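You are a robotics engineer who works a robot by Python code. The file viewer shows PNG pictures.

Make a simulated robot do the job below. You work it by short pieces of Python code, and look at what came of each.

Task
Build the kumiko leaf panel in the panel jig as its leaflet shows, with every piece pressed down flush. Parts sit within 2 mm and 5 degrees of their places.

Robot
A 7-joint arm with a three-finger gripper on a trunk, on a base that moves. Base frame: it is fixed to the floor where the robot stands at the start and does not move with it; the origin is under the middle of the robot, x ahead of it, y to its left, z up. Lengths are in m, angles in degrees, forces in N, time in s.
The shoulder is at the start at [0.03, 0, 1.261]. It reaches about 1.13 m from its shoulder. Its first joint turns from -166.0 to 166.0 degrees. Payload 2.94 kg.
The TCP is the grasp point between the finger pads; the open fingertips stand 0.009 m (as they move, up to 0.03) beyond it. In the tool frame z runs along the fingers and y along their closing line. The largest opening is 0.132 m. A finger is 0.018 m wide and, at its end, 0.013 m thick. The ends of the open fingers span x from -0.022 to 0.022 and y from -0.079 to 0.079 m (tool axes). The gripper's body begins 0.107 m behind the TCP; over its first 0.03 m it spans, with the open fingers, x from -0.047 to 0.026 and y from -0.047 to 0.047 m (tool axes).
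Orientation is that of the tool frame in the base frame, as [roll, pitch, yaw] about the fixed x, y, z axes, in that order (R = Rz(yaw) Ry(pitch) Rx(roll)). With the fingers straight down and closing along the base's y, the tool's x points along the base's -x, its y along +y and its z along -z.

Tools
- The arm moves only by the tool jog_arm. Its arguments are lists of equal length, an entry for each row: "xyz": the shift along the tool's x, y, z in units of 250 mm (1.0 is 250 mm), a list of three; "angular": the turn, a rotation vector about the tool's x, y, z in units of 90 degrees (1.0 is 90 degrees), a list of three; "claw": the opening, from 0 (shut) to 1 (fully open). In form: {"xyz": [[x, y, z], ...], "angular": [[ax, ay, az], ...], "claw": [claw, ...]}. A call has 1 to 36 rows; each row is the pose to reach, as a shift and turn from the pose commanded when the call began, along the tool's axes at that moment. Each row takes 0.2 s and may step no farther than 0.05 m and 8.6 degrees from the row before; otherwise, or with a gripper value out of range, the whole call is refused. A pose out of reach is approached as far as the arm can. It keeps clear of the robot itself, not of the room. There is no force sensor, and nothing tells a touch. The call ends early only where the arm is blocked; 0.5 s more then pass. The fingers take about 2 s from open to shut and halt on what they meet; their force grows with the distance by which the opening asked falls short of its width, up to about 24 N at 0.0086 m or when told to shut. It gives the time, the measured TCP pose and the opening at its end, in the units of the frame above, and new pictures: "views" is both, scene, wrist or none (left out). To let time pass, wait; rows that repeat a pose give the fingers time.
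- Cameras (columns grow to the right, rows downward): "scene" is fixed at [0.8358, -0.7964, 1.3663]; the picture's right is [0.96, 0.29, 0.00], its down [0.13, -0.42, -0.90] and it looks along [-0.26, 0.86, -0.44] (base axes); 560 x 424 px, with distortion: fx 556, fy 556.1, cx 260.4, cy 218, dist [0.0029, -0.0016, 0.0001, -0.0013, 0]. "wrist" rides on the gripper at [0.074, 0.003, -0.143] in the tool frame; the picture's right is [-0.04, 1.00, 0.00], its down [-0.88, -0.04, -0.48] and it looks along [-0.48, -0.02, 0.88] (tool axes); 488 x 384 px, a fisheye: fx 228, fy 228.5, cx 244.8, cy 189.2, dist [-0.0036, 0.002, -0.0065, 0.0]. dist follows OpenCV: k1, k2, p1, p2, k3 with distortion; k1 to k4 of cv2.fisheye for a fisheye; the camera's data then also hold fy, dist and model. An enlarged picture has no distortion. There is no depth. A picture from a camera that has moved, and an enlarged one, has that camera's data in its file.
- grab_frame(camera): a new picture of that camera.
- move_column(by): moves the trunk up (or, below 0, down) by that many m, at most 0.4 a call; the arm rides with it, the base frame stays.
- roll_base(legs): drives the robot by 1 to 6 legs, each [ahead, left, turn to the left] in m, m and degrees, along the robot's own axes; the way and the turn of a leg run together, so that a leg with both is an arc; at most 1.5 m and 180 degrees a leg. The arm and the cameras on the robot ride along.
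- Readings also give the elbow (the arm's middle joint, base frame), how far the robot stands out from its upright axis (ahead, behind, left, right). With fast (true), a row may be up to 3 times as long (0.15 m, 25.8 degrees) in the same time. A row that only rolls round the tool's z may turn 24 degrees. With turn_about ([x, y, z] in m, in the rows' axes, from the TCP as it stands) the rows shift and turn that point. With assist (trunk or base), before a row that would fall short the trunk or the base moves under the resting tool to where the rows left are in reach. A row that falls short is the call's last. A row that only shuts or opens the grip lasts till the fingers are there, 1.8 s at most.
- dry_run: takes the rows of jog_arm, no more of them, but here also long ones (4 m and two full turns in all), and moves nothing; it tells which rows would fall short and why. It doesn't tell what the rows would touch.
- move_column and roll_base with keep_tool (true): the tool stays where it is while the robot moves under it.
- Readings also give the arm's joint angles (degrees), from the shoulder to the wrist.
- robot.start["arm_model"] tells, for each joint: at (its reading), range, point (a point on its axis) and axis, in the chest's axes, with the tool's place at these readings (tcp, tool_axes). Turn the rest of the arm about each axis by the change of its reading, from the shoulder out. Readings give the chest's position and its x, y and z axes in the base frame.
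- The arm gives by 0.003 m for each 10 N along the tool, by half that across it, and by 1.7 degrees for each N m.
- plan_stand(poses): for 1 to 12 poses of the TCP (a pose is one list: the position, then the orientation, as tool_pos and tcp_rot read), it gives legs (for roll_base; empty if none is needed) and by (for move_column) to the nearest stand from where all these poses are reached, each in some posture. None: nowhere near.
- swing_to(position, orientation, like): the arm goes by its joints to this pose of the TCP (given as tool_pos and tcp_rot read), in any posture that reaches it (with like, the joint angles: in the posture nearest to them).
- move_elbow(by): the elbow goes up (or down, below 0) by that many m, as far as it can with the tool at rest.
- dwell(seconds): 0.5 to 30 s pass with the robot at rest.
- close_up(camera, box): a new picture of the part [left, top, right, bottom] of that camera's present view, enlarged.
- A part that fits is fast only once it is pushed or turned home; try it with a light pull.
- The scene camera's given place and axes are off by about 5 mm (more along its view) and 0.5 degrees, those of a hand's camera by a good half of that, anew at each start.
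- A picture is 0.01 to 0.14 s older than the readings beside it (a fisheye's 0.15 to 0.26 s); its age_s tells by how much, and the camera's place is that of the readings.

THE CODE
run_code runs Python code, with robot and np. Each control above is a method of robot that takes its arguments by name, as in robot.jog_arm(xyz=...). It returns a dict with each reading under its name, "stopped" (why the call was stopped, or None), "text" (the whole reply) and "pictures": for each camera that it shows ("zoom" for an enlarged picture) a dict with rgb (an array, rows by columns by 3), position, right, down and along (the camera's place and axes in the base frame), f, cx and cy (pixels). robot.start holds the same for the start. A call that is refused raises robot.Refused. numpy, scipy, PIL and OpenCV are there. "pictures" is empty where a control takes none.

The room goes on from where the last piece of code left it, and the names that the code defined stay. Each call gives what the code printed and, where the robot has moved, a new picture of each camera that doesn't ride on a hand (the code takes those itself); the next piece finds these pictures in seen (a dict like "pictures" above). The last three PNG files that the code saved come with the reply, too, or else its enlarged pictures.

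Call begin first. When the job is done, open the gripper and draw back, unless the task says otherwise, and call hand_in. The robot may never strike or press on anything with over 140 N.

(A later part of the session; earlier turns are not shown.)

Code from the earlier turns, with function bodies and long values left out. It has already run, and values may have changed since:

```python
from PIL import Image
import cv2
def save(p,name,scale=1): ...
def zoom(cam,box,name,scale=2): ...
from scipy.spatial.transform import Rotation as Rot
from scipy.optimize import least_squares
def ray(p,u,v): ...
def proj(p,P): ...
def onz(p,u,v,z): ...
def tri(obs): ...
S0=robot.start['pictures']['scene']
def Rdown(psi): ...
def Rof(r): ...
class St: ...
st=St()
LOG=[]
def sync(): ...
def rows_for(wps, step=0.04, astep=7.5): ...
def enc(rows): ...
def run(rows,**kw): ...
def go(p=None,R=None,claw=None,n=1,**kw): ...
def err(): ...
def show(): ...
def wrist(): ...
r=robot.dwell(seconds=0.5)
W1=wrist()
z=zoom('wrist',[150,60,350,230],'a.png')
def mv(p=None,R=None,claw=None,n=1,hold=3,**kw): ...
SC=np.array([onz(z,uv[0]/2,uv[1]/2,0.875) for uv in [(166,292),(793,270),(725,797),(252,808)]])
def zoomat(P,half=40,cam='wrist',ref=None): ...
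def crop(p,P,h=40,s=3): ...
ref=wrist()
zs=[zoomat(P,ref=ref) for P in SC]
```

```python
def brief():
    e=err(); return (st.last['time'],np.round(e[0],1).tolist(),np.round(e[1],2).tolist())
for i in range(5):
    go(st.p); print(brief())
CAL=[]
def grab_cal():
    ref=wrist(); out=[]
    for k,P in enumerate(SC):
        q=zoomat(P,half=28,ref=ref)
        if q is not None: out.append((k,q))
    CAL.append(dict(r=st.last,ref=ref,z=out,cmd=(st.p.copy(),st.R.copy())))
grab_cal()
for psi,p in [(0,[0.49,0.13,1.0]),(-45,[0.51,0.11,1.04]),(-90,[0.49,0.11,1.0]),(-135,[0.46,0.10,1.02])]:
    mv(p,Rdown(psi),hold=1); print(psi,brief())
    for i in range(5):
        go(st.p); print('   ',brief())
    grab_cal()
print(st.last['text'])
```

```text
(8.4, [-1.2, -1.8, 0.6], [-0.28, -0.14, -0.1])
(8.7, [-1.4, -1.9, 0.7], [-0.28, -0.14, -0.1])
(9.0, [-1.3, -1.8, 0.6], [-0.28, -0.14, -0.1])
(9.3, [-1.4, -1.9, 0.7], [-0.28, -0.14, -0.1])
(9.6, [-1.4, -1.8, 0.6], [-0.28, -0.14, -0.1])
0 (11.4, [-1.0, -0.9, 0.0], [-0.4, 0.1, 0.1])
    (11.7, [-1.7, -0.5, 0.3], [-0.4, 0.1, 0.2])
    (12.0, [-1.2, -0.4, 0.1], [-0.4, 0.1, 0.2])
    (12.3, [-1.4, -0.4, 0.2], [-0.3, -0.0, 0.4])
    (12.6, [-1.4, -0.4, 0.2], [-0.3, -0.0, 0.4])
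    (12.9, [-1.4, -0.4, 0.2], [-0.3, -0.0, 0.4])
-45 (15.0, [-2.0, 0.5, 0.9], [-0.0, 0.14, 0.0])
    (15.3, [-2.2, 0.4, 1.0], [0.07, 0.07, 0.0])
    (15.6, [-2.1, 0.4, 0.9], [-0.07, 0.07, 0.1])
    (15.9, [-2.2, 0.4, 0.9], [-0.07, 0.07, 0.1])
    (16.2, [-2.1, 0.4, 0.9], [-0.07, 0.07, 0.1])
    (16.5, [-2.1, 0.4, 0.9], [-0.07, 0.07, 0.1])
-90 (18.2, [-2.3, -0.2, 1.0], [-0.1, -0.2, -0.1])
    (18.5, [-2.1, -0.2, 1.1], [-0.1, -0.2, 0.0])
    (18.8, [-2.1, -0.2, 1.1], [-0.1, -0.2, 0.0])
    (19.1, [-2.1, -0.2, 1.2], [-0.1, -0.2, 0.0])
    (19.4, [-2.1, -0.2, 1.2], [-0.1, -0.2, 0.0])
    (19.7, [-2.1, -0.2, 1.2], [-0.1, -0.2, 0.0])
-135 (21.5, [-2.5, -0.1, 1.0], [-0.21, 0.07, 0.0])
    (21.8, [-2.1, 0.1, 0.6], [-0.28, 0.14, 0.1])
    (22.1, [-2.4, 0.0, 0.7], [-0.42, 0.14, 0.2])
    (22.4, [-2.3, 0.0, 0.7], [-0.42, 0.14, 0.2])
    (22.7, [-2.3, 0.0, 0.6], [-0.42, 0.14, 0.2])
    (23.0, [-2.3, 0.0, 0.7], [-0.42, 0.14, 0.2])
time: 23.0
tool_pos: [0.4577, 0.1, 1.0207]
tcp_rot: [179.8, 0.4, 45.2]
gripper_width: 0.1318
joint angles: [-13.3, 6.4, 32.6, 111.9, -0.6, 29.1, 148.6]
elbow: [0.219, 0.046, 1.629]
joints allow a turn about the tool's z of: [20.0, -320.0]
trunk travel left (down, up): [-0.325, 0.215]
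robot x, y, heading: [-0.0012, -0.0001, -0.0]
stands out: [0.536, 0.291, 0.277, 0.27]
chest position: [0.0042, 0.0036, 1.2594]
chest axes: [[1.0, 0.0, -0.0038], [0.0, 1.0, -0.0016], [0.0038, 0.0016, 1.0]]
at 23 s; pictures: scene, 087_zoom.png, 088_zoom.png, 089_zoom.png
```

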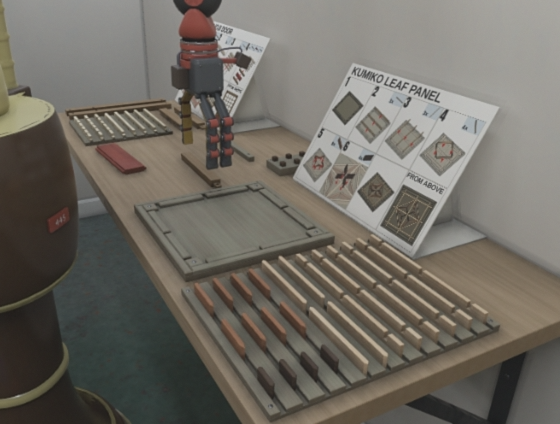

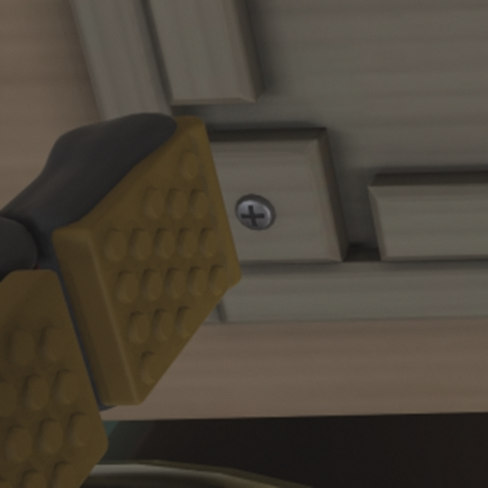

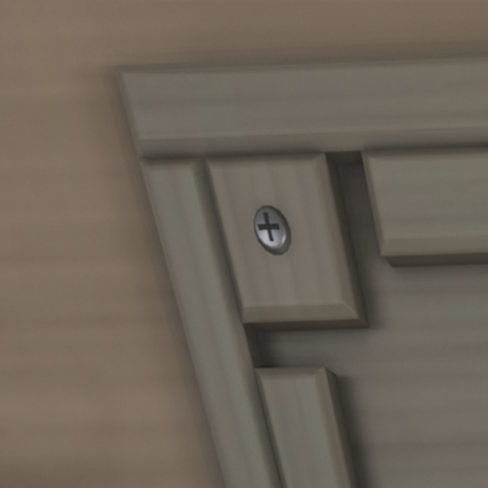

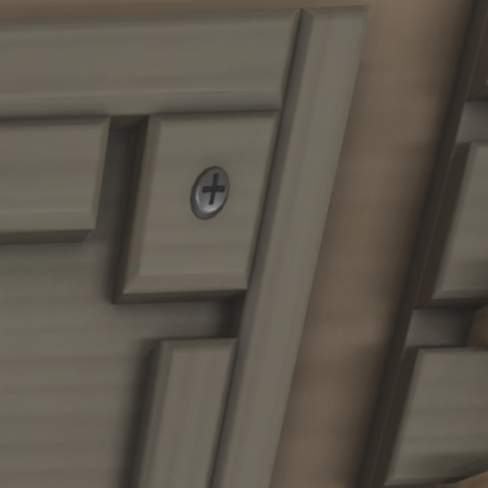

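```python
def Rtilt(psi,pitch=0,roll=0):
    return Rdown(psi)@Rot.from_euler('yx',[pitch,roll],degrees=True).as_matrix()
seq=[(-45,[0.45,0.17,1.10],20,0),(0,[0.50,0.10,1.10],10,15),(45,[0.52,0.16,1.08],25,0),(90,[0.49,0.15,1.0],0,0),(90,[0.50,0.13,1.10],15,-15),(135,[0.47,0.15,1.02],0,0),(170,[0.47,0.13,1.06],10,0)]
for psi,p,pi,ro in seq:
    mv(p,Rtilt(psi,pi,ro),hold=6); print(psi,brief())
    grab_cal()
TH=np.radians(44.28)
def axes(th): return np.array([np.sin(th),-np.cos(th),0]),np.array([np.cos(th),np.sin(th),0])
def rect(p,C,ex,ey,w,h,res):
    # image of the plane through C: columns along ex, rows along -ey
    xs=(np.arange(int(round(w/res)))-(round(w/res)-1)/2)*res; ys=-(np.arange(int(round(h/res)))-(round(h/res)-1)/2)*res
    G=np.array(C)[None,None]+xs[None,:,None]*ex+ys[:,None,None]*ey
    uv=proj(p,G.reshape(-1,3)).reshape(len(ys),len(xs),2).astype(np.float32)
    return cv2.remap(np.asarray(p['rgb']),uv[...,0],uv[...,1],cv2.INTER_CUBIC)
EX,EY=axes(TH)
tiles=[]
for c in CAL:
    row=[np.zeros((100,100,3),np.uint8)]*4
    for k,q in c['z']: row[k]=rect(q,SC[k],EX,EY,0.016,0.016,0.00016)
    tiles.append(np.vstack(row))
Image.fromarray(np.hstack(tiles)).save('a.png')
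```

```text
-45 (26.9, [-1.4, -1.2, 1.7], [-0.2, 0.06, 0.17])
0 (29.6, [0.0, 1.1, 1.3], [-0.18, -0.05, 0.34])
45 (32.3, [-1.3, -0.9, 0.9], [-0.4, 0.02, 0.03])
90 (35.0, [-1.2, -0.3, 0.9], [-0.1, -0.0, 0.0])
90 (36.9, [-1.3, 0.9, 1.2], [-0.21, -0.21, 0.08])
135 (39.6, [-1.8, -0.6, -0.1], [-0.21, -0.35, 0.1])
170 (41.9, [-0.9, 1.3, 0.8], [-0.23, -0.16, -0.04])
at 42 s; pictures: scene, a.png
```

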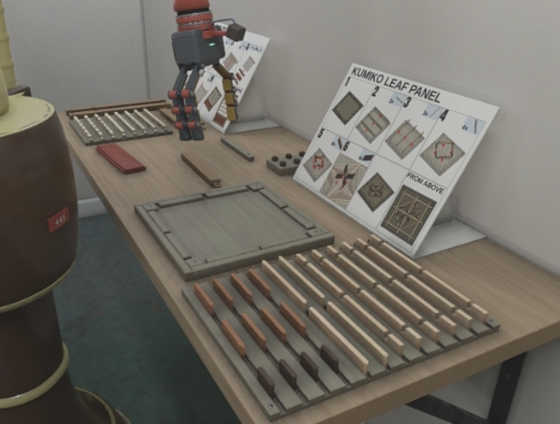

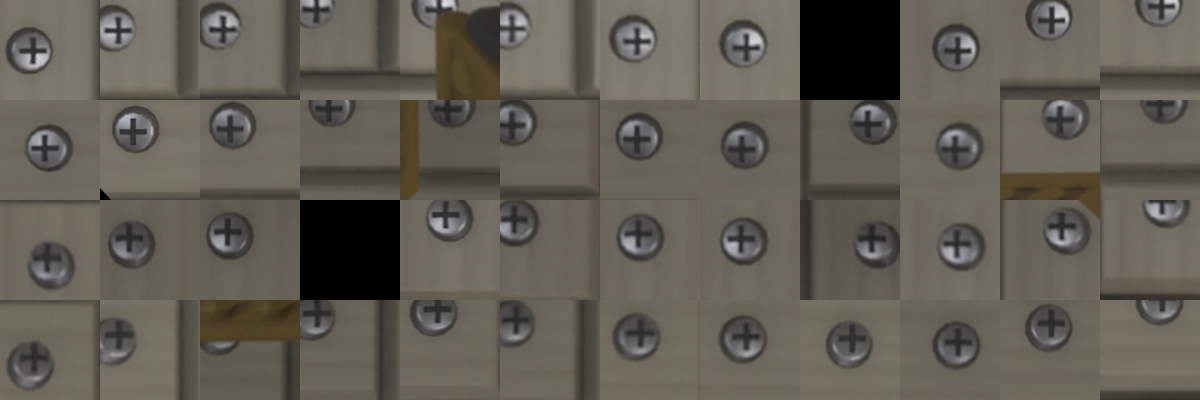

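```python
def cross_tpl(res):
    n=int(round(0.0027/res)); x=np.arange(-n,n+1)*res; X,Y=np.meshgrid(x,x)
    T=np.ones_like(X); T[((abs(X)<0.00042)&(abs(Y)<0.0023))|((abs(Y)<0.00042)&(abs(X)<0.0023))]=0
    T=cv2.GaussianBlur(T.astype(np.float32),(0,0),0.00022/res)
    return T,(np.hypot(X,Y)<0.0026).astype(np.float32)
def find_cross(q,C,size=0.03,res=0.0001):
    im=rect(q,C,EX,EY,size,size,res); g=np.log(im.astype(np.float32).mean(2)+10)
    T,M=cross_tpl(res)
    Tz=(T-(T*M).sum()/M.sum())*M
    S=cv2.matchTemplate(g,Tz,cv2.TM_CCORR)/np.abs(Tz).sum()
    N=np.nan_to_num(cv2.matchTemplate(g,T,cv2.TM_CCOEFF_NORMED,mask=M),nan=0,posinf=0,neginf=0)
    SS=np.clip(S,0,None)*np.clip(N,0,1)**2
    j,i=np.unravel_index(SS.argmax(),S.shape)
    if not(0<j<S.shape[0]-1 and 0<i<S.shape[1]-1): return None,0,im
    di=0.5*(SS[j,i-1]-SS[j,i+1])/(SS[j,i-1]-2*SS[j,i]+SS[j,i+1]); dj=0.5*(SS[j-1,i]-SS[j+1,i])/(SS[j-1,i]-2*SS[j,i]+SS[j+1,i])
    n=T.shape[0]//2; c=(im.shape[0]-1)/2
    P=C+EX*(i+di+n-c)*res-EY*(j+dj+n-c)*res
    return P,float(N[j,i]),im
OBS=[];tiles=[]
for ci,c in enumerate(CAL):
    row=[np.zeros((100,100,3),np.uint8)]*4
    for k,q in c['z']:
        P,s,im=find_cross(q,SC[k])
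        if P is not None and s>0.6:
            OBS.append((ci,k,q,proj(q,P)[0])); t=rect(q,P,EX,EY,0.01,0.01,0.0001).copy(); t[49:51,49:51]=[255,0,0]; row[k]=t
        else: print('miss',ci,k,s)
    tiles.append(np.vstack(row))
Image.fromarray(np.hstack(tiles)).save('a.png')
def camR(p):
    M=np.stack([p['right'],p['down'],p['along']],1); U,_,Vt=np.linalg.svd(M); return U@Vt
# nominal mount
ts=[];Rs=[]
for c in CAL:
    Rt=Rof(c['r']); ts.append(Rt.T@(c['ref']['position']-np.array(c['r']['tool_pos']))); Rs.append(Rt.T@camR(c['ref']))
print(np.mean(ts,0),np.std(ts,0)); Rm=Rot.from_matrix(np.array(Rs)).mean(); print(Rm.as_matrix(), np.degrees((Rot.from_matrix(np.array(Rs))*Rm.inv()).as_rotvec()).std(0))
T_NOM=np.mean(ts,0); R_NOM=Rm.as_matrix()
def fixcam(p,h):
    R=camR(p); q=dict(p); R2=R@Rot.from_rotvec(h[3:6]).as_matrix()
    q['position']=np.array(p['position'])+R@h[:3]; q['right'],q['down'],q['along']=R2.T
    return q
def resid(x):
    out=[]
    for ci,k,q,uv in OBS:
        o,d=ray(fixcam(q,x[:6]),*uv); P=x[6+3*k:9+3*k]; e=(P-o)-d*(d@(P-o)); out.append(e*1000)
    return np.concatenate(out)
sol=least_squares(resid,np.r_[np.zeros(6),SC.ravel()],loss='soft_l1',f_scale=0.5,x_scale=0.001)
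print(sol.x[:3]*1000,np.degrees(sol.x[3:6])); print(sol.x[6:].reshape(4,3))
E=resid(sol.x).reshape(-1,3)
for ci in range(len(CAL)): print(ci,np.round(np.array([E[i] for i,o in enumerate(OBS) if o[0]==ci]).ravel(),2))
```

```text
miss 2 3 0.5078029036521912
[ 0.0745  0.0032 -0.1435] [0.001  0.001  0.0008]
[[-0.0435 -0.8787 -0.4754]
 [ 0.9991 -0.0383 -0.0206]
 [-0.0001 -0.4759  0.8795]] [0.0591 0.0851 0.0648]
[ 1.3916  4.6712 -5.4402] [ 0.0095 -0.123  -0.2242]
[[ 0.4931 -0.0392  0.8748]
 [ 0.3204  0.1374  0.8755]
 [ 0.4969  0.3107  0.8742]
 [ 0.6707  0.134   0.8736]]
0 [ 1.11 -0.16  0.35  0.89  0.04 -0.27  0.89  0.12  0.36  0.69 -0.23  0.54]
1 [-0.46 -0.58  0.23 -0.07 -0.68  0.01  0.05 -0.81 -0.5  -0.33 -1.03 -0.31]
2 [ 0.68  0.81 -0.45  0.77  0.7  -0.4   0.81  0.47  0.31]
3 [ 0.7  -0.25  0.21  0.72 -0.58 -0.36  0.59 -0.21  0.42]
4 [-0.08  0.44 -0.28  0.16  0.57 -0.13  0.27 -0.02 -0.02  0.07  0.44  0.02]
5 [-0.33 -0.05 -0.02 -0.42 -0.05  0.13 -0.78  0.38  0.01 -0.01  0.49 -0.07]
6 [-0.74 -0.24  0.04 -0.72 -0.42  0.26 -1.09  0.02 -0.12 -0.48  0.05 -0.27]
7 [-0.49  0.11 -0.03 -0.04  0.17  0.01 -0.02 -0.26 -0.1  -0.13 -0.19 -0.04]
8 [-1.22  0.1   0.75 -1.17  0.49  0.36 -0.31  0.39 -0.13]
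9 [ 0.44  0.51 -0.23  0.29  0.69 -0.09  0.59  0.34  0.13  0.7   0.46  0.29]
10 [ 0.35 -0.1   0.02  0.07  0.02 -0.05  0.39 -0.27 -0.22  0.28 -0.08  0.13]
11 [-1.29 -0.1   0.12 -0.79 -0.53  0.41 -1.35 -0.87 -0.42 -1.29 -0.34 -0.6 ]
at 42 s; pictures: a.png
```

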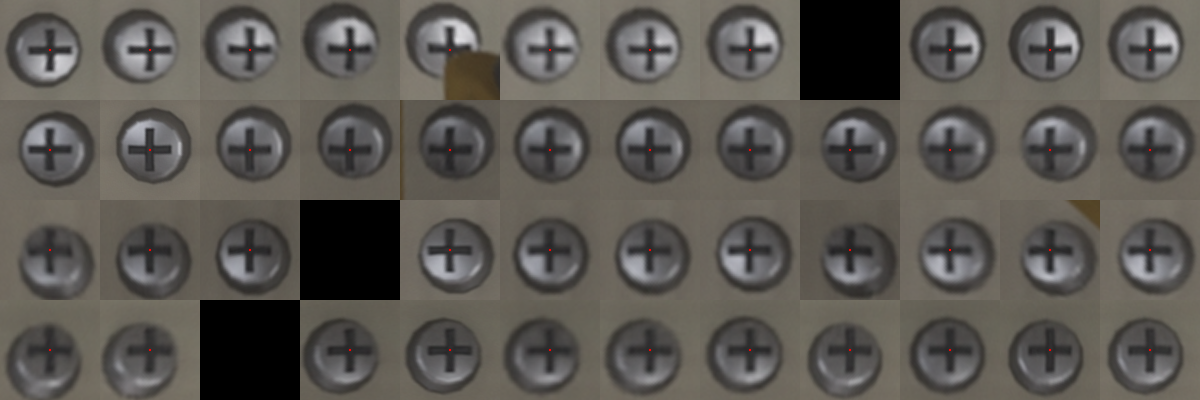

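```python
P4=sol.x[6:].reshape(4,3); print(np.linalg.norm(P4-np.roll(P4,1,0),axis=1), np.linalg.norm(P4[0]-P4[2]),np.linalg.norm(P4[1]-P4[3]))
def bearing(q,uv): 
    d=np.array([(uv[0]-q['cx'])/q['f'],(uv[1]-q['cy'])/q['f'],1]); return d/np.linalg.norm(d)
SGN=np.array([[1,-1],[-1,-1],[-1,1],[1,1]])
def screws(c,th,s):
    ex,ey=axes(th); return np.array([c+s*(a*ex+b*ey) for a,b in SGN])
def toolpose(c,src):
    if src=='cam':
        Rt=camR(c['ref'])@R_NOM.T; return np.array(c['ref']['position'])-Rt@T_NOM,Rt
    if src=='read': return np.array(c['r']['tool_pos']),Rof(c['r'])
    if src=='cmd': return c['cmd']
    if src=='avg':
        a=toolpose(c,'cam');b=toolpose(c,'read'); return (a[0]+b[0])/2,Rot.from_matrix(np.array([a[1],b[1]])).mean().as_matrix()
for src in ['cam','read','avg','cmd']:
    def resid(x):
        S=screws(x[6:9],x[9],x[10]); out=[]
        for ci,k,q,uv in OBS:
            p,R=toolpose(CAL[ci],src); o=p+R@(T_NOM+x[:3]); d=R@R_NOM@Rot.from_rotvec(x[3:6]).apply(bearing(q,uv))
            P=S[k]
            if src=='cmd': P=x[6:9]+Rot.from_rotvec([x[11],x[12],0]).apply(P-x[6:9])
            out.append(((P-o)-d*(d@(P-o)))*1000)
        return np.concatenate(out)
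    s2=least_squares(resid,np.r_[np.zeros(6),P4.mean(0),TH,0.1235,0,0],x_scale=0.001)
    print(src,'rms',np.sqrt(np.mean(s2.fun**2)),s2.x[:3]*1000,np.degrees(s2.x[3:6]),s2.x[6:9],np.degrees(s2.x[9]),s2.x[10],np.degrees(s2.x[11:]))
for c in CAL:
    print(np.round((toolpose(c,'cam')[0]-c['cmd'][0])*1000,1),np.round((toolpose(c,'read')[0]-c['cmd'][0])*1000,1))
```

```text
[0.2481 0.247  0.2474 0.2479] 0.3499973706248878 0.350276565828454
cam rms 0.5013676312515396 [-1.484   1.3204 -7.0702] [-0.0085 -0.1232 -0.205 ] [0.4951 0.1357 0.8743] 44.38352785186575 0.12388618342986997 [0. 0.]
read rms 0.42754757953861666 [-2.9343  0.4427 -6.0824] [ 0.1571  0.137  -0.6385] [0.4958 0.1364 0.8734] 44.883136677426606 0.12368581463401723 [0. 0.]
avg rms 0.3679387742418641 [-2.2019  0.8837 -6.5694] [ 0.0734  0.0063 -0.4216] [0.4955 0.136  0.8738] 44.633025508930274 0.12378986751579449 [0. 0.]
cmd rms 0.573668053507611 [-1.9506 -0.9024 -7.419 ] [ 0.0708  0.1526 -0.2424] [0.4973 0.137  0.8734] 44.399415017894405 0.12392278332840687 [0.2799 0.0329]
[-3.3 -1.8 -0.3] [-1.4 -1.8  0.6]
[-1.2 -0.8  1.1] [-1.4 -0.4  0.2]
[-3.1 -1.1  1.7] [-2.1  0.4  0.9]
[-3.8 -1.8  2.1] [-2.1 -0.2  1.2]
[-3.1 -1.   1. ] [-2.3  0.   0.7]
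[-1.4 -1.2  0.6] [-1.4 -1.2  1.7]
[-0.7  0.5  0.9] [0.  1.1 1.3]
[-1.9 -1.1  1.5] [-1.3 -0.9  0.9]
[-0.9 -0.6 -0.4] [-1.2 -0.3  0.9]
[-3.3 -0.9  1.4] [-1.3  0.9  1.2]
[-2.7 -0.2  0.9] [-1.8 -0.6 -0.1]
[-1.   0.6  1.4] [-0.9  1.3  0.8]
at 42 s; pictures: none, as the robot has not moved
```

```python
HE=np.r_[np.array([-2.2,0.88,-6.57])/1000,np.radians([0.073,0.006,-0.42])]
JC=np.array([0.4955,0.136,0.8738]); TH=np.radians(44.63); SH=0.12379; EX,EY=axes(TH); EZ=np.array([0,0,1.])
SC=screws(JC,TH,SH)
def J(x,y,z): return np.array([JC[0],JC[1],0])+x*EX+y*EY+z*EZ
def toJ(P):
    P=np.array(P,float); d=P-np.array([JC[0],JC[1],0]); return np.stack([d@EX,d@EY,d@EZ],-1)
class View:
    def __init__(s):
        s.r=st.last; s.ref0=wrist(); s.cmd=(st.p.copy(),st.R.copy()); s.z0=[]
        s.tp,s.tR=toolpose(dict(r=s.r,ref=s.ref0),'avg'); s.setcam()
    def setcam(s):
        s.o=s.tp+s.tR@(T_NOM+HE[:3]); s.R=s.tR@R_NOM@Rot.from_rotvec(HE[3:]).as_matrix()
    def fix(s,p):
        if p is None: return None
        q=dict(p); q['position']=s.o; q['right'],q['down'],q['along']=s.R.T; return q
    @property
    def ref(s): return s.fix(s.ref0)
    def zoom(s,P,half=40):
        q=zoomat(P,half=half,ref=s.ref)
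        if q is not None: s.z0.append(q)
        return s.fix(q)
    def box(s,b):
        q=robot.close_up(camera='wrist',box=[int(x) for x in b])['pictures']['zoom']; s.z0.append(q); return s.fix(q)
    def cover(s,pts,half=40):
        for P in pts: s.zoom(P,half)
    def rect(s,C,ex,ey,w,h,res):
        xs=(np.arange(int(round(w/res)))-(round(w/res)-1)/2)*res; ys=-(np.arange(int(round(h/res)))-(round(h/res)-1)/2)*res
        G=(np.array(C)[None,None]+xs[None,:,None]*ex+ys[:,None,None]*ey)
        return s.sample(G)
    def sample(s,G):
        out=np.zeros(G.shape[:2]+(3,),np.uint8)
        for p in [s.ref0]+sorted(s.z0,key=lambda q:q['f']):
            q=s.fix(p); uv=proj(q,G.reshape(-1,3)).reshape(G.shape[0],G.shape[1],2).astype(np.float32); H,W=q['rgb'].shape[:2]
            ok=(uv[...,0]>1)&(uv[...,0]<W-2)&(uv[...,1]>1)&(uv[...,1]<H-2)
            if ok.any():
                im=cv2.remap(np.asarray(q['rgb']),uv[...,0],uv[...,1],cv2.INTER_CUBIC); out[ok]=im[ok]
        return out
def grid(im,x0,y0,res,step=0.01,lab=2):
    # im centred on jig coords x0,y0; ticks in mm
    im=np.ascontiguousarray(im).copy(); H,W=im.shape[:2]
    for k in range(int(np.ceil((x0-W/2*res)/step)),int((x0+W/2*res)/step)+1):
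        u=int(round((k*step-x0)/res+(W-1)/2)); cv2.line(im,(u,0),(u,8),(255,255,0),1); cv2.line(im,(u,H-8),(u,H),(255,255,0),1)
        if k%lab==0: cv2.putText(im,'%d'%round(k*step*1000),(u-12,20),0,0.38,(255,255,0),1)
    for k in range(int(np.ceil((y0-H/2*res)/step)),int((y0+H/2*res)/step)+1):
        v=int(round(-(k*step-y0)/res+(H-1)/2)); cv2.line(im,(0,v),(8,v),(255,255,0),1); cv2.line(im,(W-8,v),(W,v),(255,255,0),1)
        if k%lab==0: cv2.putText(im,'%d'%round(k*step*1000),(10,v+4),0,0.38,(255,255,0),1)
    return im
def put(im,name,gain=1.5): Image.fromarray(np.clip(im.astype(float)*gain,0,255).astype(np.uint8)).save(name)
PS=np.degrees(TH)
mv(J(0.15,0,1.08),Rdown(PS+45),hold=0)
mv(J(0.31,0.03,1.08),Rdown(PS),hold=6); show()
V=View(); V.cover([J(x,y,0.88) for x in (0.19,0.27,0.35,0.43) for y in (-0.13,-0.05,0.03,0.11,0.19)],half=40); V.cover(SC,28)
TV=[V]
save(V.ref,'a.png',2)
put(grid(V.rect(J(0.31,0.03,0.884),EX,EY,0.4,0.44,0.0004),0.31,0.03,0.0004),'b.png')
```

```text
t 47.9 pos [0.734, -0.0613, 1.0822] rot [-179.8, -0.2, -135.2] w 0.1318 err mm [-0.63  2.24  2.2 ] deg [-0.28  0.    0.17] J [5.1, 34.3, 19.3, 69.6, -0.2, 56.5, -49.7]
at 48 s; pictures: scene, a.png, b.png
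```

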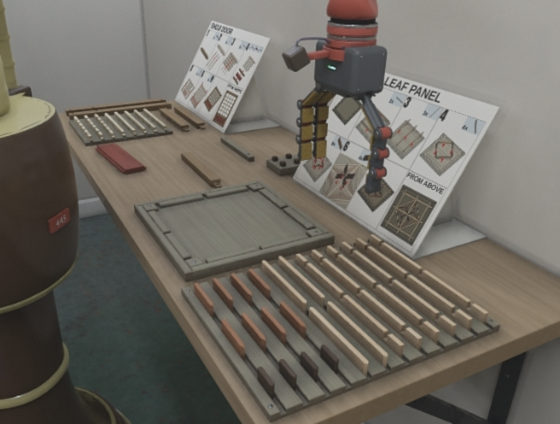

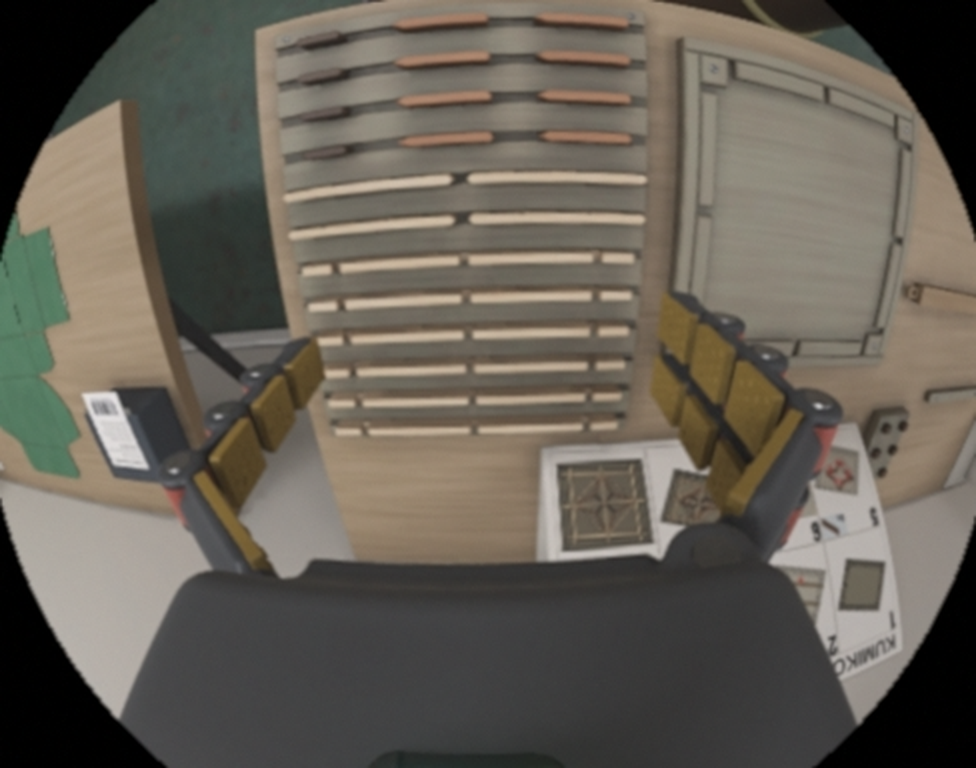

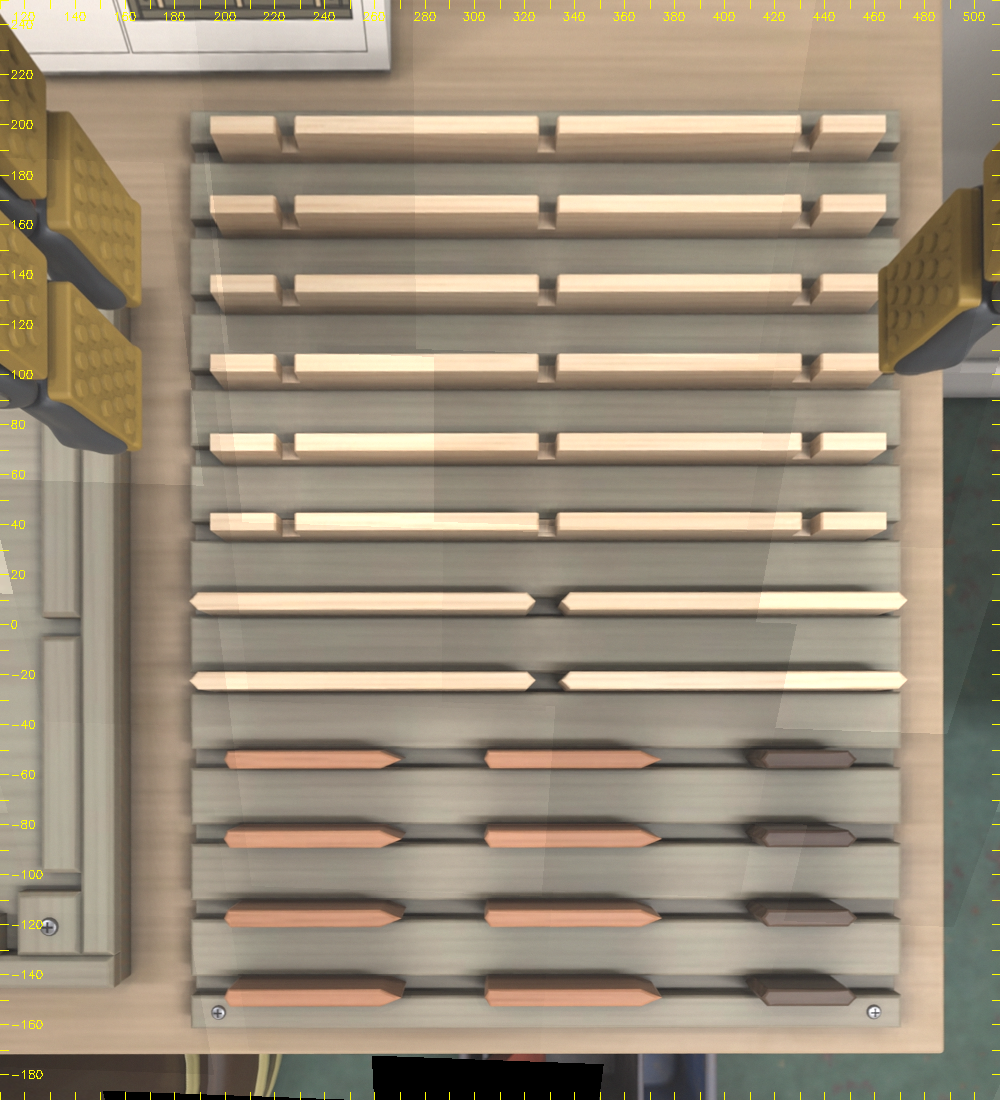

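```python
TS=np.array([J(0.19,-0.16,0.866),J(0.468,-0.16,0.866),J(0.468,0.21,0.866),J(0.19,0.21,0.866)])
def trayview():
    V=View(); V.cover([J(x,y,0.88) for x in (0.21,0.29,0.37,0.45) for y in (-0.13,-0.05,0.03,0.11,0.19)],half=40); V.cover(SC,28); V.cover(TS,28); TV.append(V); return V
V.zoom(J(0.2,0.3,0.91),30); put(V.fix(V.z0[-1])['rgb'],'c.png')
for psi,p in [(PS+90,J(0.33,-0.08,1.02)),(PS,J(0.33,-0.14,1.0)),(PS-90,J(0.33,0.05,1.03)),(PS-90,J(0.36,-0.09,1.0))]:
    mv(p,Rdown(psi),hold=6); show(); trayview()
save(TV[1].ref,'a.png',2); save(TV[4].ref,'b.png',2)
```

```text
t 51.7 pos [0.6686, -0.1542, 1.0203] rot [179.8, 0.0, -45.4] w 0.1318 err mm [-1.8   0.85  0.3 ] deg [-0.14  0.14 -0.03] J [13.7, 30.6, 25.0, 77.5, 0.0, 46.7, -148.3]
t 56.1 pos [0.627, -0.1962, 0.9999] rot [-180.0, 0.0, -135.1] w 0.1318 err mm [-0.7  1.  -0.1] deg [-0.   -0.    0.27] J [18.4, 27.9, 28.0, 81.8, 0.2, 41.9, -63.4]
t 60.5 pos [0.7635, -0.0656, 1.0325] rot [-180.0, 0.3, 134.8] w 0.1318 err mm [ 0.58 -1.88  2.5 ] deg [-0.21 -0.21  0.17] J [5.1, 41.1, 19.4, 63.6, -0.2, 55.3, 40.3]
t 63.3 pos [0.6846, -0.1845, 1.0024] rot [-180.0, 0.3, 134.8] w 0.1318 err mm [ 0.24 -1.08  2.4 ] deg [-0.21 -0.21  0.17] J [15.8, 34.3, 25.0, 73.4, -0.2, 46.8, 29.5]
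at 63 s; pictures: scene, c.png, a.png, b.png
```

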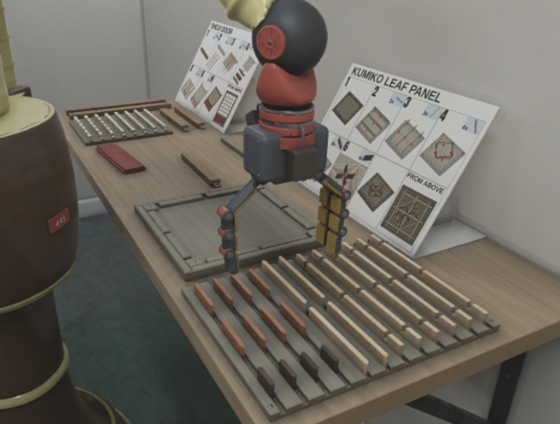

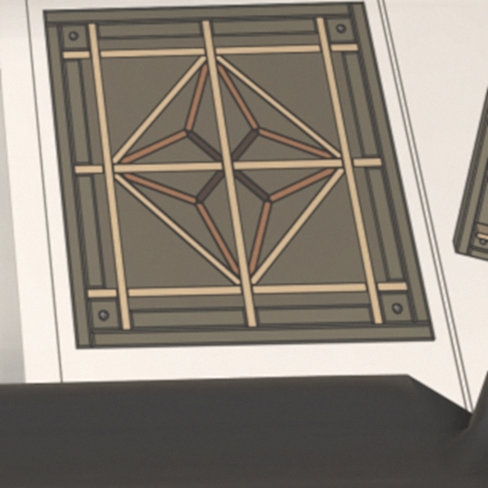

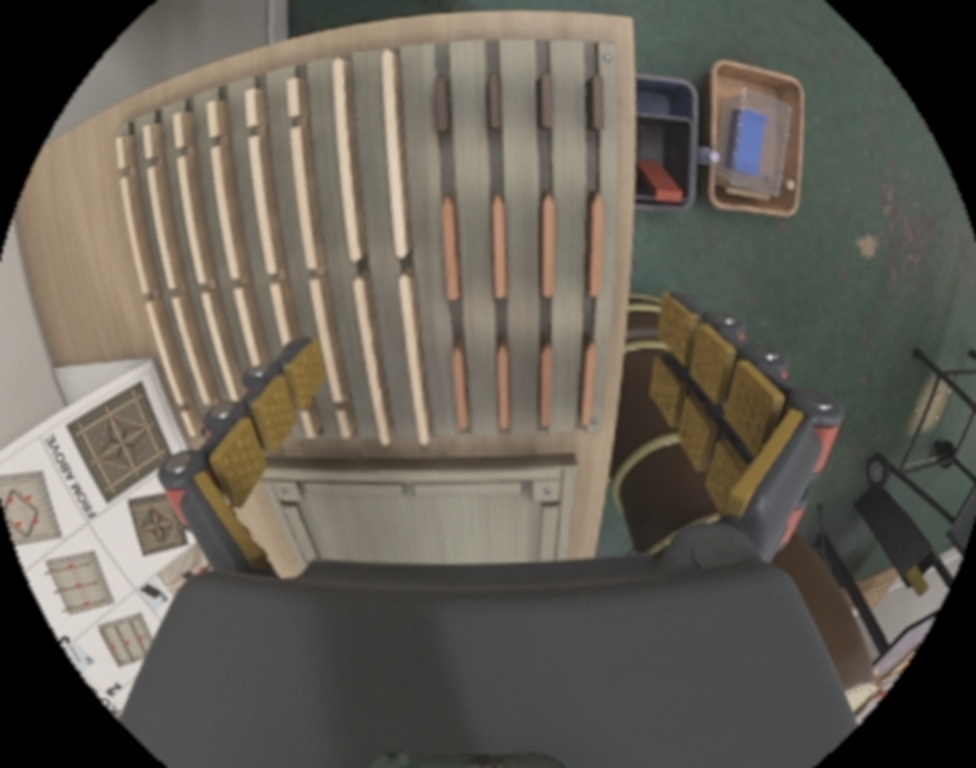

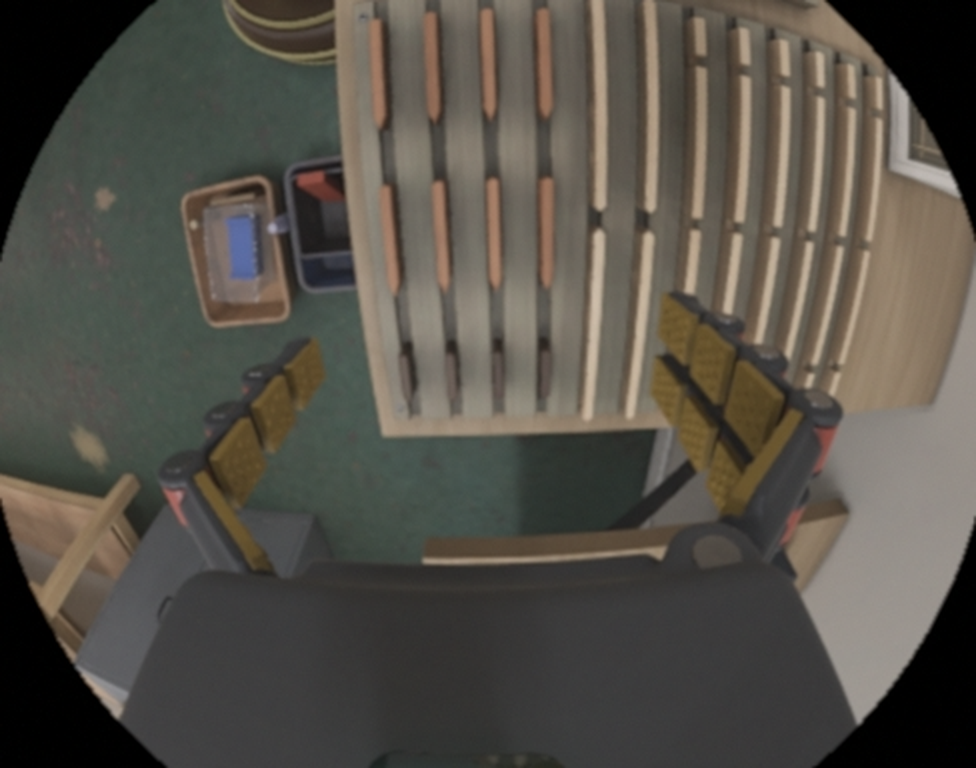

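```python
ALLV=[]
class OldView(View):
    def __init__(s,c):
        s.r=c['r']; s.ref0=c['ref']; s.cmd=c['cmd']; s.z0=[q for k,q in c['z']]
        s.tp,s.tR=toolpose(c,'avg'); s.setcam()
JV=[OldView(c) for c in CAL]; ALLV=JV+TV
def best(V,P,m=25):
    b=None
    for p in V.z0:
        q=V.fix(p); 
        if (P-V.o)@V.R[:,2]<0.02: continue
        u,v=proj(q,P)[0]; H,W=q['rgb'].shape[:2]
        if m<u<W-m and m<v<H-m and (b is None or q['f']>b['f']): b=q
    return b
TS=np.array([J(0.1905,-0.1585,0.868),J(0.4675,-0.1585,0.868),J(0.4675,0.2085,0.868),J(0.1905,0.2085,0.868)])
def detect(V,PTS,size=0.02,thr=0.62):
    out=[]
    for k,C in enumerate(PTS):
        q=best(V,C)
        if q is None: continue
        P,s,im=find_cross(q,C,size=size)
        if P is not None and s>thr: out.append((k,V.R.T@((P-V.o)/np.linalg.norm(P-V.o)),s,P))
    return out
PTS=np.vstack([SC,TS])
OB=[]
for vi,V in enumerate(ALLV):
    d=detect(V,PTS,size=0.026); OB+=[(vi,k,b) for k,b,s,P in d]
    if vi>=12: print(vi,[(k,round(s,2),np.round(toJ(P)[:2]*1000,1).tolist()) for k,b,s,P in d])
```

```text
12 [(0, 0.85, [123.8, -123.5]), (1, 0.63, [-124.8, -124.1]), (2, 0.7, [-124.9, 124.9]), (4, 0.69, [192.1, -160.8])]
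13 [(0, 0.77, [125.6, -125.9]), (3, 0.84, [125.6, 121.0]), (4, 0.73, [193.8, -163.3]), (6, 0.62, [469.2, 206.4])]
14 [(0, 0.89, [124.0, -124.2]), (1, 0.76, [-123.5, -124.2]), (2, 0.76, [-122.2, 122.3])]
15 [(0, 0.96, [126.4, -124.5]), (4, 0.76, [194.4, -161.2])]
16 [(3, 0.84, [123.8, 123.7]), (4, 0.66, [192.4, -161.8])]
at 63 s; pictures: none, as the robot has not moved
```

```python
tiles=[]
for V in TV:
    tiles.append(np.vstack([V.rect(P,EX,EY,0.024,0.024,0.00016) for P in TS]))
put(np.hstack(tiles),'a.png')
V=TV[2]
put(grid(V.rect(J(0.29,-0.11,0.884),EX,EY,0.2,0.1,0.00016),0.29,-0.11,0.00016,0.005),'b.png')
put(grid(V.rect(J(0.41,-0.09,0.884),EX,EY,0.16,0.16,0.00016),0.41,-0.09,0.00016,0.005),'c.png')
```

```text
at 63 s; pictures: a.png, b.png, c.png
```

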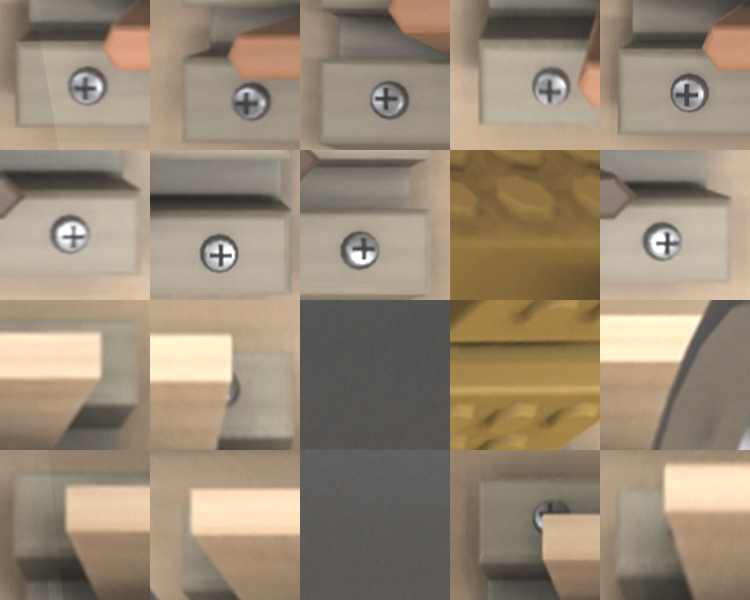

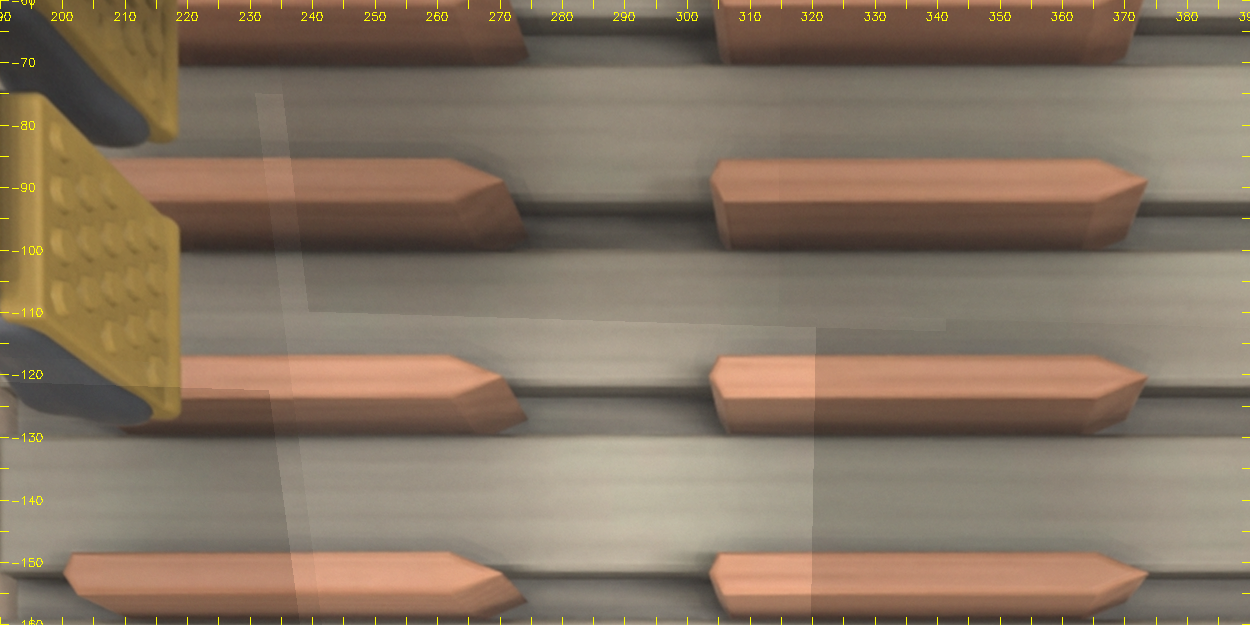

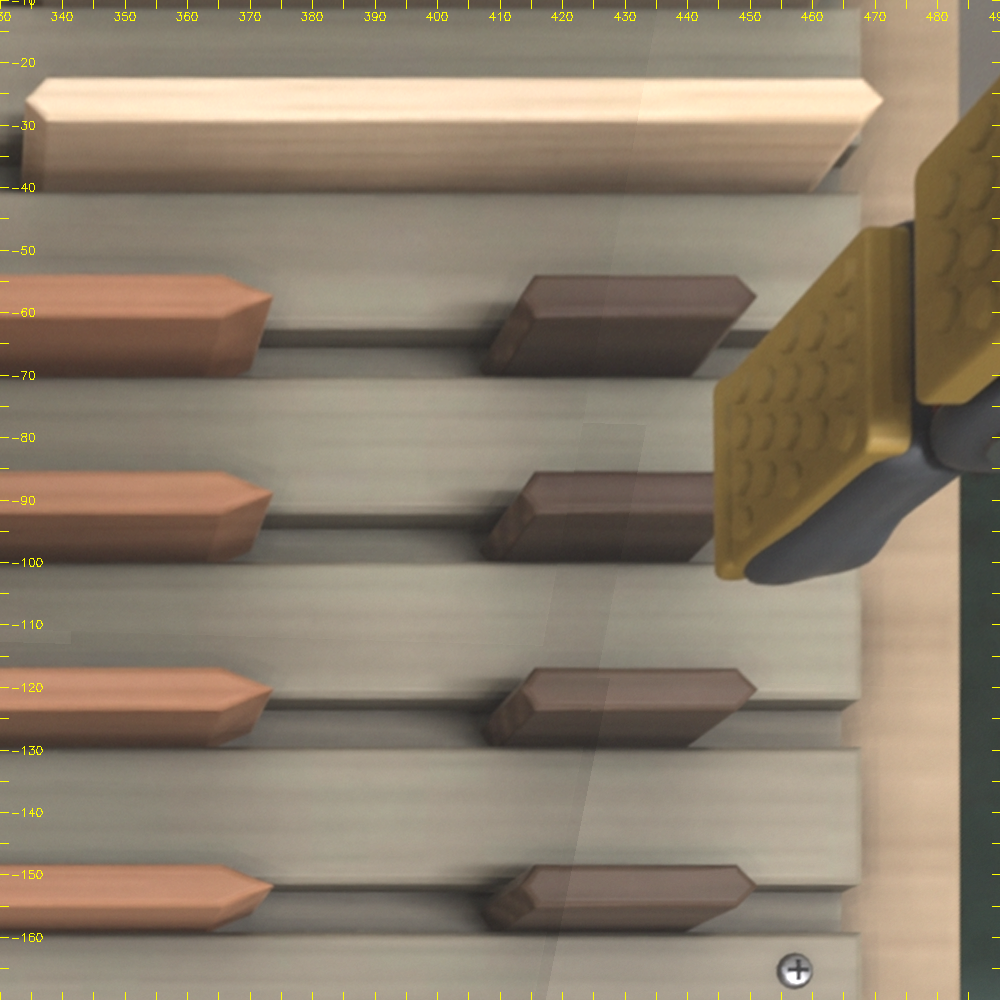

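```python
def cross_tpl(res,sc=1.0):
    n=int(round(0.0027*sc/res)); x=np.arange(-n,n+1)*res/sc; X,Y=np.meshgrid(x,x)
    T=np.ones_like(X); T[((abs(X)<0.00042)&(abs(Y)<0.0023))|((abs(Y)<0.00042)&(abs(X)<0.0023))]=0
    T=cv2.GaussianBlur(T.astype(np.float32),(0,0),0.00022/res)
    return T,(np.hypot(X,Y)<0.0026).astype(np.float32)
def find_cross(q,C,size=0.03,res=0.0001,sc=1.0):
    im=rect(q,C,EX,EY,size,size,res); g=np.log(im.astype(np.float32).mean(2)+10)
    T,M=cross_tpl(res,sc)
    Tz=(T-(T*M).sum()/M.sum())*M
    S=cv2.matchTemplate(g,Tz,cv2.TM_CCORR)/np.abs(Tz).sum()
    N=np.nan_to_num(cv2.matchTemplate(g,T,cv2.TM_CCOEFF_NORMED,mask=M),nan=0,posinf=0,neginf=0)
    SS=np.clip(S,0,None)*np.clip(N,0,1)**2
    j,i=np.unravel_index(SS.argmax(),S.shape)
    if not(0<j<S.shape[0]-1 and 0<i<S.shape[1]-1): return None,0,im
    di=0.5*(SS[j,i-1]-SS[j,i+1])/(SS[j,i-1]-2*SS[j,i]+SS[j,i+1]); dj=0.5*(SS[j-1,i]-SS[j+1,i])/(SS[j-1,i]-2*SS[j,i]+SS[j+1,i])
    n=T.shape[0]//2; c=(im.shape[0]-1)/2
    P=C+EX*(i+di+n-c)*res-EY*(j+dj+n-c)*res
    return P,float(N[j,i]),im
def detect(V,PTS,size=0.02,thr=0.66):
    out=[]
    for k,C in enumerate(PTS):
        q=best(V,C)
        if q is None: continue
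        P,s,im=find_cross(q,C,size=size,sc=1.0 if k<4 else 0.8)
        if P is not None and s>thr: out.append((k,V.R.T@((P-V.o)/np.linalg.norm(P-V.o)),s,P))
    return out
TS=np.array([J(0.1925,-0.1615,0.867),J(0.467,-0.1615,0.867),J(0.467,0.2085,0.867),J(0.1925,0.2085,0.867)])
PTS=np.vstack([SC,TS[:2]])
OB=[]
for vi,V in enumerate(ALLV):
    d=detect(V,PTS,size=0.02); OB+=[(vi,k,b) for k,b,s,P in d]
    if vi>=12: print(vi,[(k,round(s,2),np.round(toJ(P)[:2]*1000,1).tolist()) for k,b,s,P in d])
NV=len(ALLV)
RAW=[toolpose(dict(r=V.r,ref=V.ref0),'avg') for V in ALLV]
def ba(x):
    he=x[:6]; S=screws(x[6:9],x[9],x[10]); T=np.c_[x[11:15].reshape(2,2),[x[15]]*2]; P=np.vstack([S,T]); D=x[16:].reshape(-1,6); out=[]
    Rh=R_NOM@Rot.from_rotvec(he[3:]).as_matrix(); dR=Rot.from_rotvec(D[:,3:]).as_matrix()
    for vi,k,b in OB:
        p,R=RAW[vi]; R=dR[vi]@R; p=p+D[vi,:3]; o=p+R@(T_NOM+he[:3]); d=R@Rh@b
        out.append(((P[k]-o)-d*(d@(P[k]-o)))/0.0001)
    out.append((D[:,:3]/0.0005).ravel()); out.append((D[:,3:]/np.radians(0.06)).ravel())
    return np.concatenate(out)
x0=np.r_[HE,JC,TH,SH,TS[:2,:2].ravel(),0.867,np.zeros(6*NV)]
s3=least_squares(ba,x0,x_scale=0.001,loss='soft_l1',f_scale=2)
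x=s3.x; cov=np.linalg.inv(s3.jac.T@s3.jac); sd=np.sqrt(np.diag(cov))
print(x[:3]*1000,np.degrees(x[3:6]),x[6:9],np.degrees(x[9]),x[10],x[11:16]); print('sd',sd[:3]*1000,np.degrees(sd[3:6]),sd[6:9]*1000,np.degrees(sd[9]),sd[10]*1000)
print('rms img',np.sqrt(np.mean(s3.fun[:3*len(OB)]**2))*0.1)
D=x[16:].reshape(-1,6); print(np.c_[D[:,:3]*1000,np.degrees(D[:,3:])].round(2))
```

```text
12 [(0, 0.85, [123.8, -123.5]), (2, 0.7, [-124.9, 124.9]), (4, 0.92, [191.8, -161.0]), (5, 0.82, [467.7, -160.8])]
13 [(0, 0.77, [125.6, -125.9]), (3, 0.84, [125.6, 121.0]), (4, 0.85, [193.2, -163.4]), (5, 0.89, [467.1, -163.7])]
14 [(0, 0.89, [124.0, -124.2]), (1, 0.76, [-123.5, -124.2]), (2, 0.76, [-122.2, 122.3]), (4, 0.89, [191.8, -162.1]), (5, 0.76, [466.2, -162.1])]
15 [(0, 0.96, [126.4, -124.5]), (4, 0.92, [194.2, -161.9])]
16 [(3, 0.84, [123.8, 123.7]), (4, 0.92, [192.1, -162.0]), (5, 0.85, [466.9, -161.7])]
[-1.2287  0.7762 -6.7538] [-0.0243 -0.0309 -0.2996] [0.4955 0.136  0.8733] 44.515645904060335 0.12415174272613783 [ 0.5146 -0.1145  0.708  -0.3111  0.866 ]
sd [0.2056 0.1973 0.9297] [0.0228 0.0306 0.0507] [0.19   0.1733 0.9614] 0.053791539657659426 0.1246913916366161
rms img 0.03803515628700149
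[[ 0.36 -0.07 -0.07  0.06  0.02  0.04]
 [ 0.47 -0.5   0.13 -0.04  0.   -0.04]
 [ 0.79  0.37  0.07  0.03 -0.   -0.01]
 [ 0.63 -0.89  0.06  0.01 -0.01  0.01]
 [ 0.2   0.16 -0.28  0.01 -0.06 -0.02]
 [-0.2   0.54  0.   -0.01 -0.02  0.06]
 [-0.58 -0.    0.08 -0.    0.02 -0.02]
 [-0.04  0.45 -0.02 -0.   -0.02 -0.01]
 [-0.65  0.13  0.09 -0.   -0.    0.02]
 [ 0.12  0.05  0.24 -0.    0.    0.01]
 [ 0.2   0.42  0.31  0.02  0.01  0.01]
 [-1.05 -0.46 -0.45 -0.    0.05  0.03]
 [-0.67 -0.85 -1.06 -0.05  0.01 -0.05]
 [ 0.71  1.07  0.64  0.01  0.01  0.04]
 [ 0.   -0.58  0.14  0.03 -0.05  0.02]
 [-0.7   0.83  0.12  0.04  0.03 -0.04]
 [ 0.14 -0.69 -0.26 -0.    0.01 -0.03]]
at 63 s; pictures: none, as the robot has not moved
```

```python
HE=x[:6].copy(); JC=x[6:9].copy(); TH=x[9]; SH=x[10]; EX,EY=axes(TH); PS=np.degrees(TH); SC=screws(JC,TH,SH)
PTS=np.vstack([SC,np.c_[x[11:15].reshape(2,2),[x[15]]*2]]); print(toJ(PTS)*1000)
for vi,V in enumerate(ALLV):
    V.tp=RAW[vi][0]+D[vi,:3]; V.tR=Rot.from_rotvec(D[vi,3:]).as_matrix()@RAW[vi][1]; V.setcam(); print(vi,np.round(toJ(V.o)*1000))
def patches(Vs,pts,size=0.02,res=0.0001,cross=True):
    rows=[]
    for P in pts:
        row=[]
        for V in Vs:
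            t=V.rect(J(*P),EX,EY,size,size,res).copy(); t=np.clip(t*1.5,0,255).astype(np.uint8); n=t.shape[0]; c=n//2
            if cross:
                for k in range(-int(size*500),int(size*500)+1):
                    a=int(round(c+k*0.001/res))
                    if 0<=a<n: t[c,a]=t[a,c]=[0,255,255] if k%5 else [255,0,0]; 
                    if 0<=a<n and k%5==0: t[c-1:c+2,a]=[255,0,0]; t[a,c-1:c+2]=[255,0,0]
            t[0]=t[:,0]=255; row.append(t)
        rows.append(np.hstack(row))
    return np.vstack(rows)
put(patches(TV,[(0.3245,0.0085,0.884),(0.3245,-0.023,0.884),(0.3255,0.0445,0.884),(0.270,-0.0865,0.884),(0.413,-0.0865,0.884)]),'a.png',1)
```

```text
[[ 124.1517 -124.1517  873.3084]
 [-124.1517 -124.1517  873.3084]
 [-124.1517  124.1517  873.3084]
 [ 124.1517  124.1517  873.3084]
 [ 192.0057 -161.9926  866.0197]
 [ 467.802  -161.9709  866.0197]]
0 [   4. -119. 1170.]
1 [ -54.  -59. 1151.]
2 [ -46.   -6. 1192.]
3 [ -36.   29. 1152.]
4 [   2.   22. 1170.]
5 [ -75.   -6. 1267.]
6 [ -37.  -23. 1255.]
7 [  -5.   31. 1248.]
8 [  34.  -50. 1151.]
9 [  55.    3. 1261.]
10 [  43.  -13. 1171.]
11 [  24.    0. 1221.]
12 [ 305.  -42. 1231.]
13 [ 402.  -83. 1171.]
14 [ 326. -213. 1150.]
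15 [ 257.   54. 1183.]
16 [ 288.  -87. 1152.]
at 63 s; pictures: a.png
```

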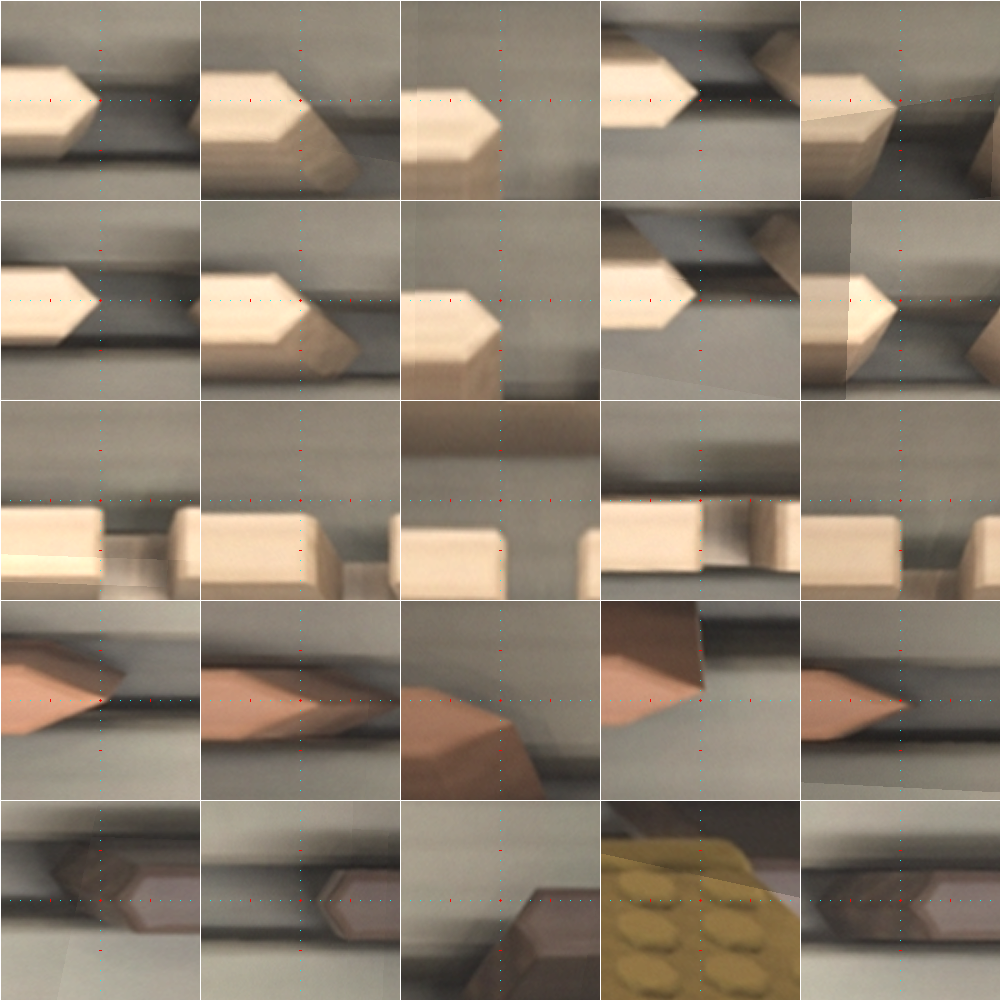

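```python
mv(J(0.1,-0.05,1.12),Rdown(PS),hold=3)
class SView(View):
    def __init__(s):
        s.ref0=robot.grab_frame(camera='scene')['pictures']['scene']; s.z0=[]; s.o=SO.copy(); s.R=SR.copy()
    def zoom(s,P,half=46):
        q=zoomat(P,half=half,cam='scene',ref=s.ref)
        if q is not None: s.z0.append(q)
        return s.fix(q)
SO=np.array(S0['position']); SR=camR(S0)
SV=SView(); SV.cover(PTS,46); SV.cover([J(0.468,0.2085,0.866)],46)
put(patches([SV],[toJ(P) for P in PTS]+[(0.468,0.2085,0.866)],size=0.04,res=0.0002,cross=False).reshape(7,200,200,3).transpose(1,0,2,3).reshape(200,1400,3),'a.png',1)
d=detect(SV,np.vstack([PTS,J(0.468,0.2085,0.866)]),size=0.04,thr=0.3)
print([(k,round(s,2),np.round(toJ(P)[:2]*1000,1).tolist()) for k,b,s,P in d])
```

```text
[(0, 0.8, [107.9, -123.9]), (1, 0.44, [-123.6, -136.1]), (2, 0.43, [-140.6, 128.7]), (3, 0.87, [111.3, 126.1]), (4, 0.8, [177.8, -162.8]), (5, 0.75, [461.3, -164.6]), (6, 0.91, [464.0, 208.0])]
at 67 s; pictures: scene, a.png
```

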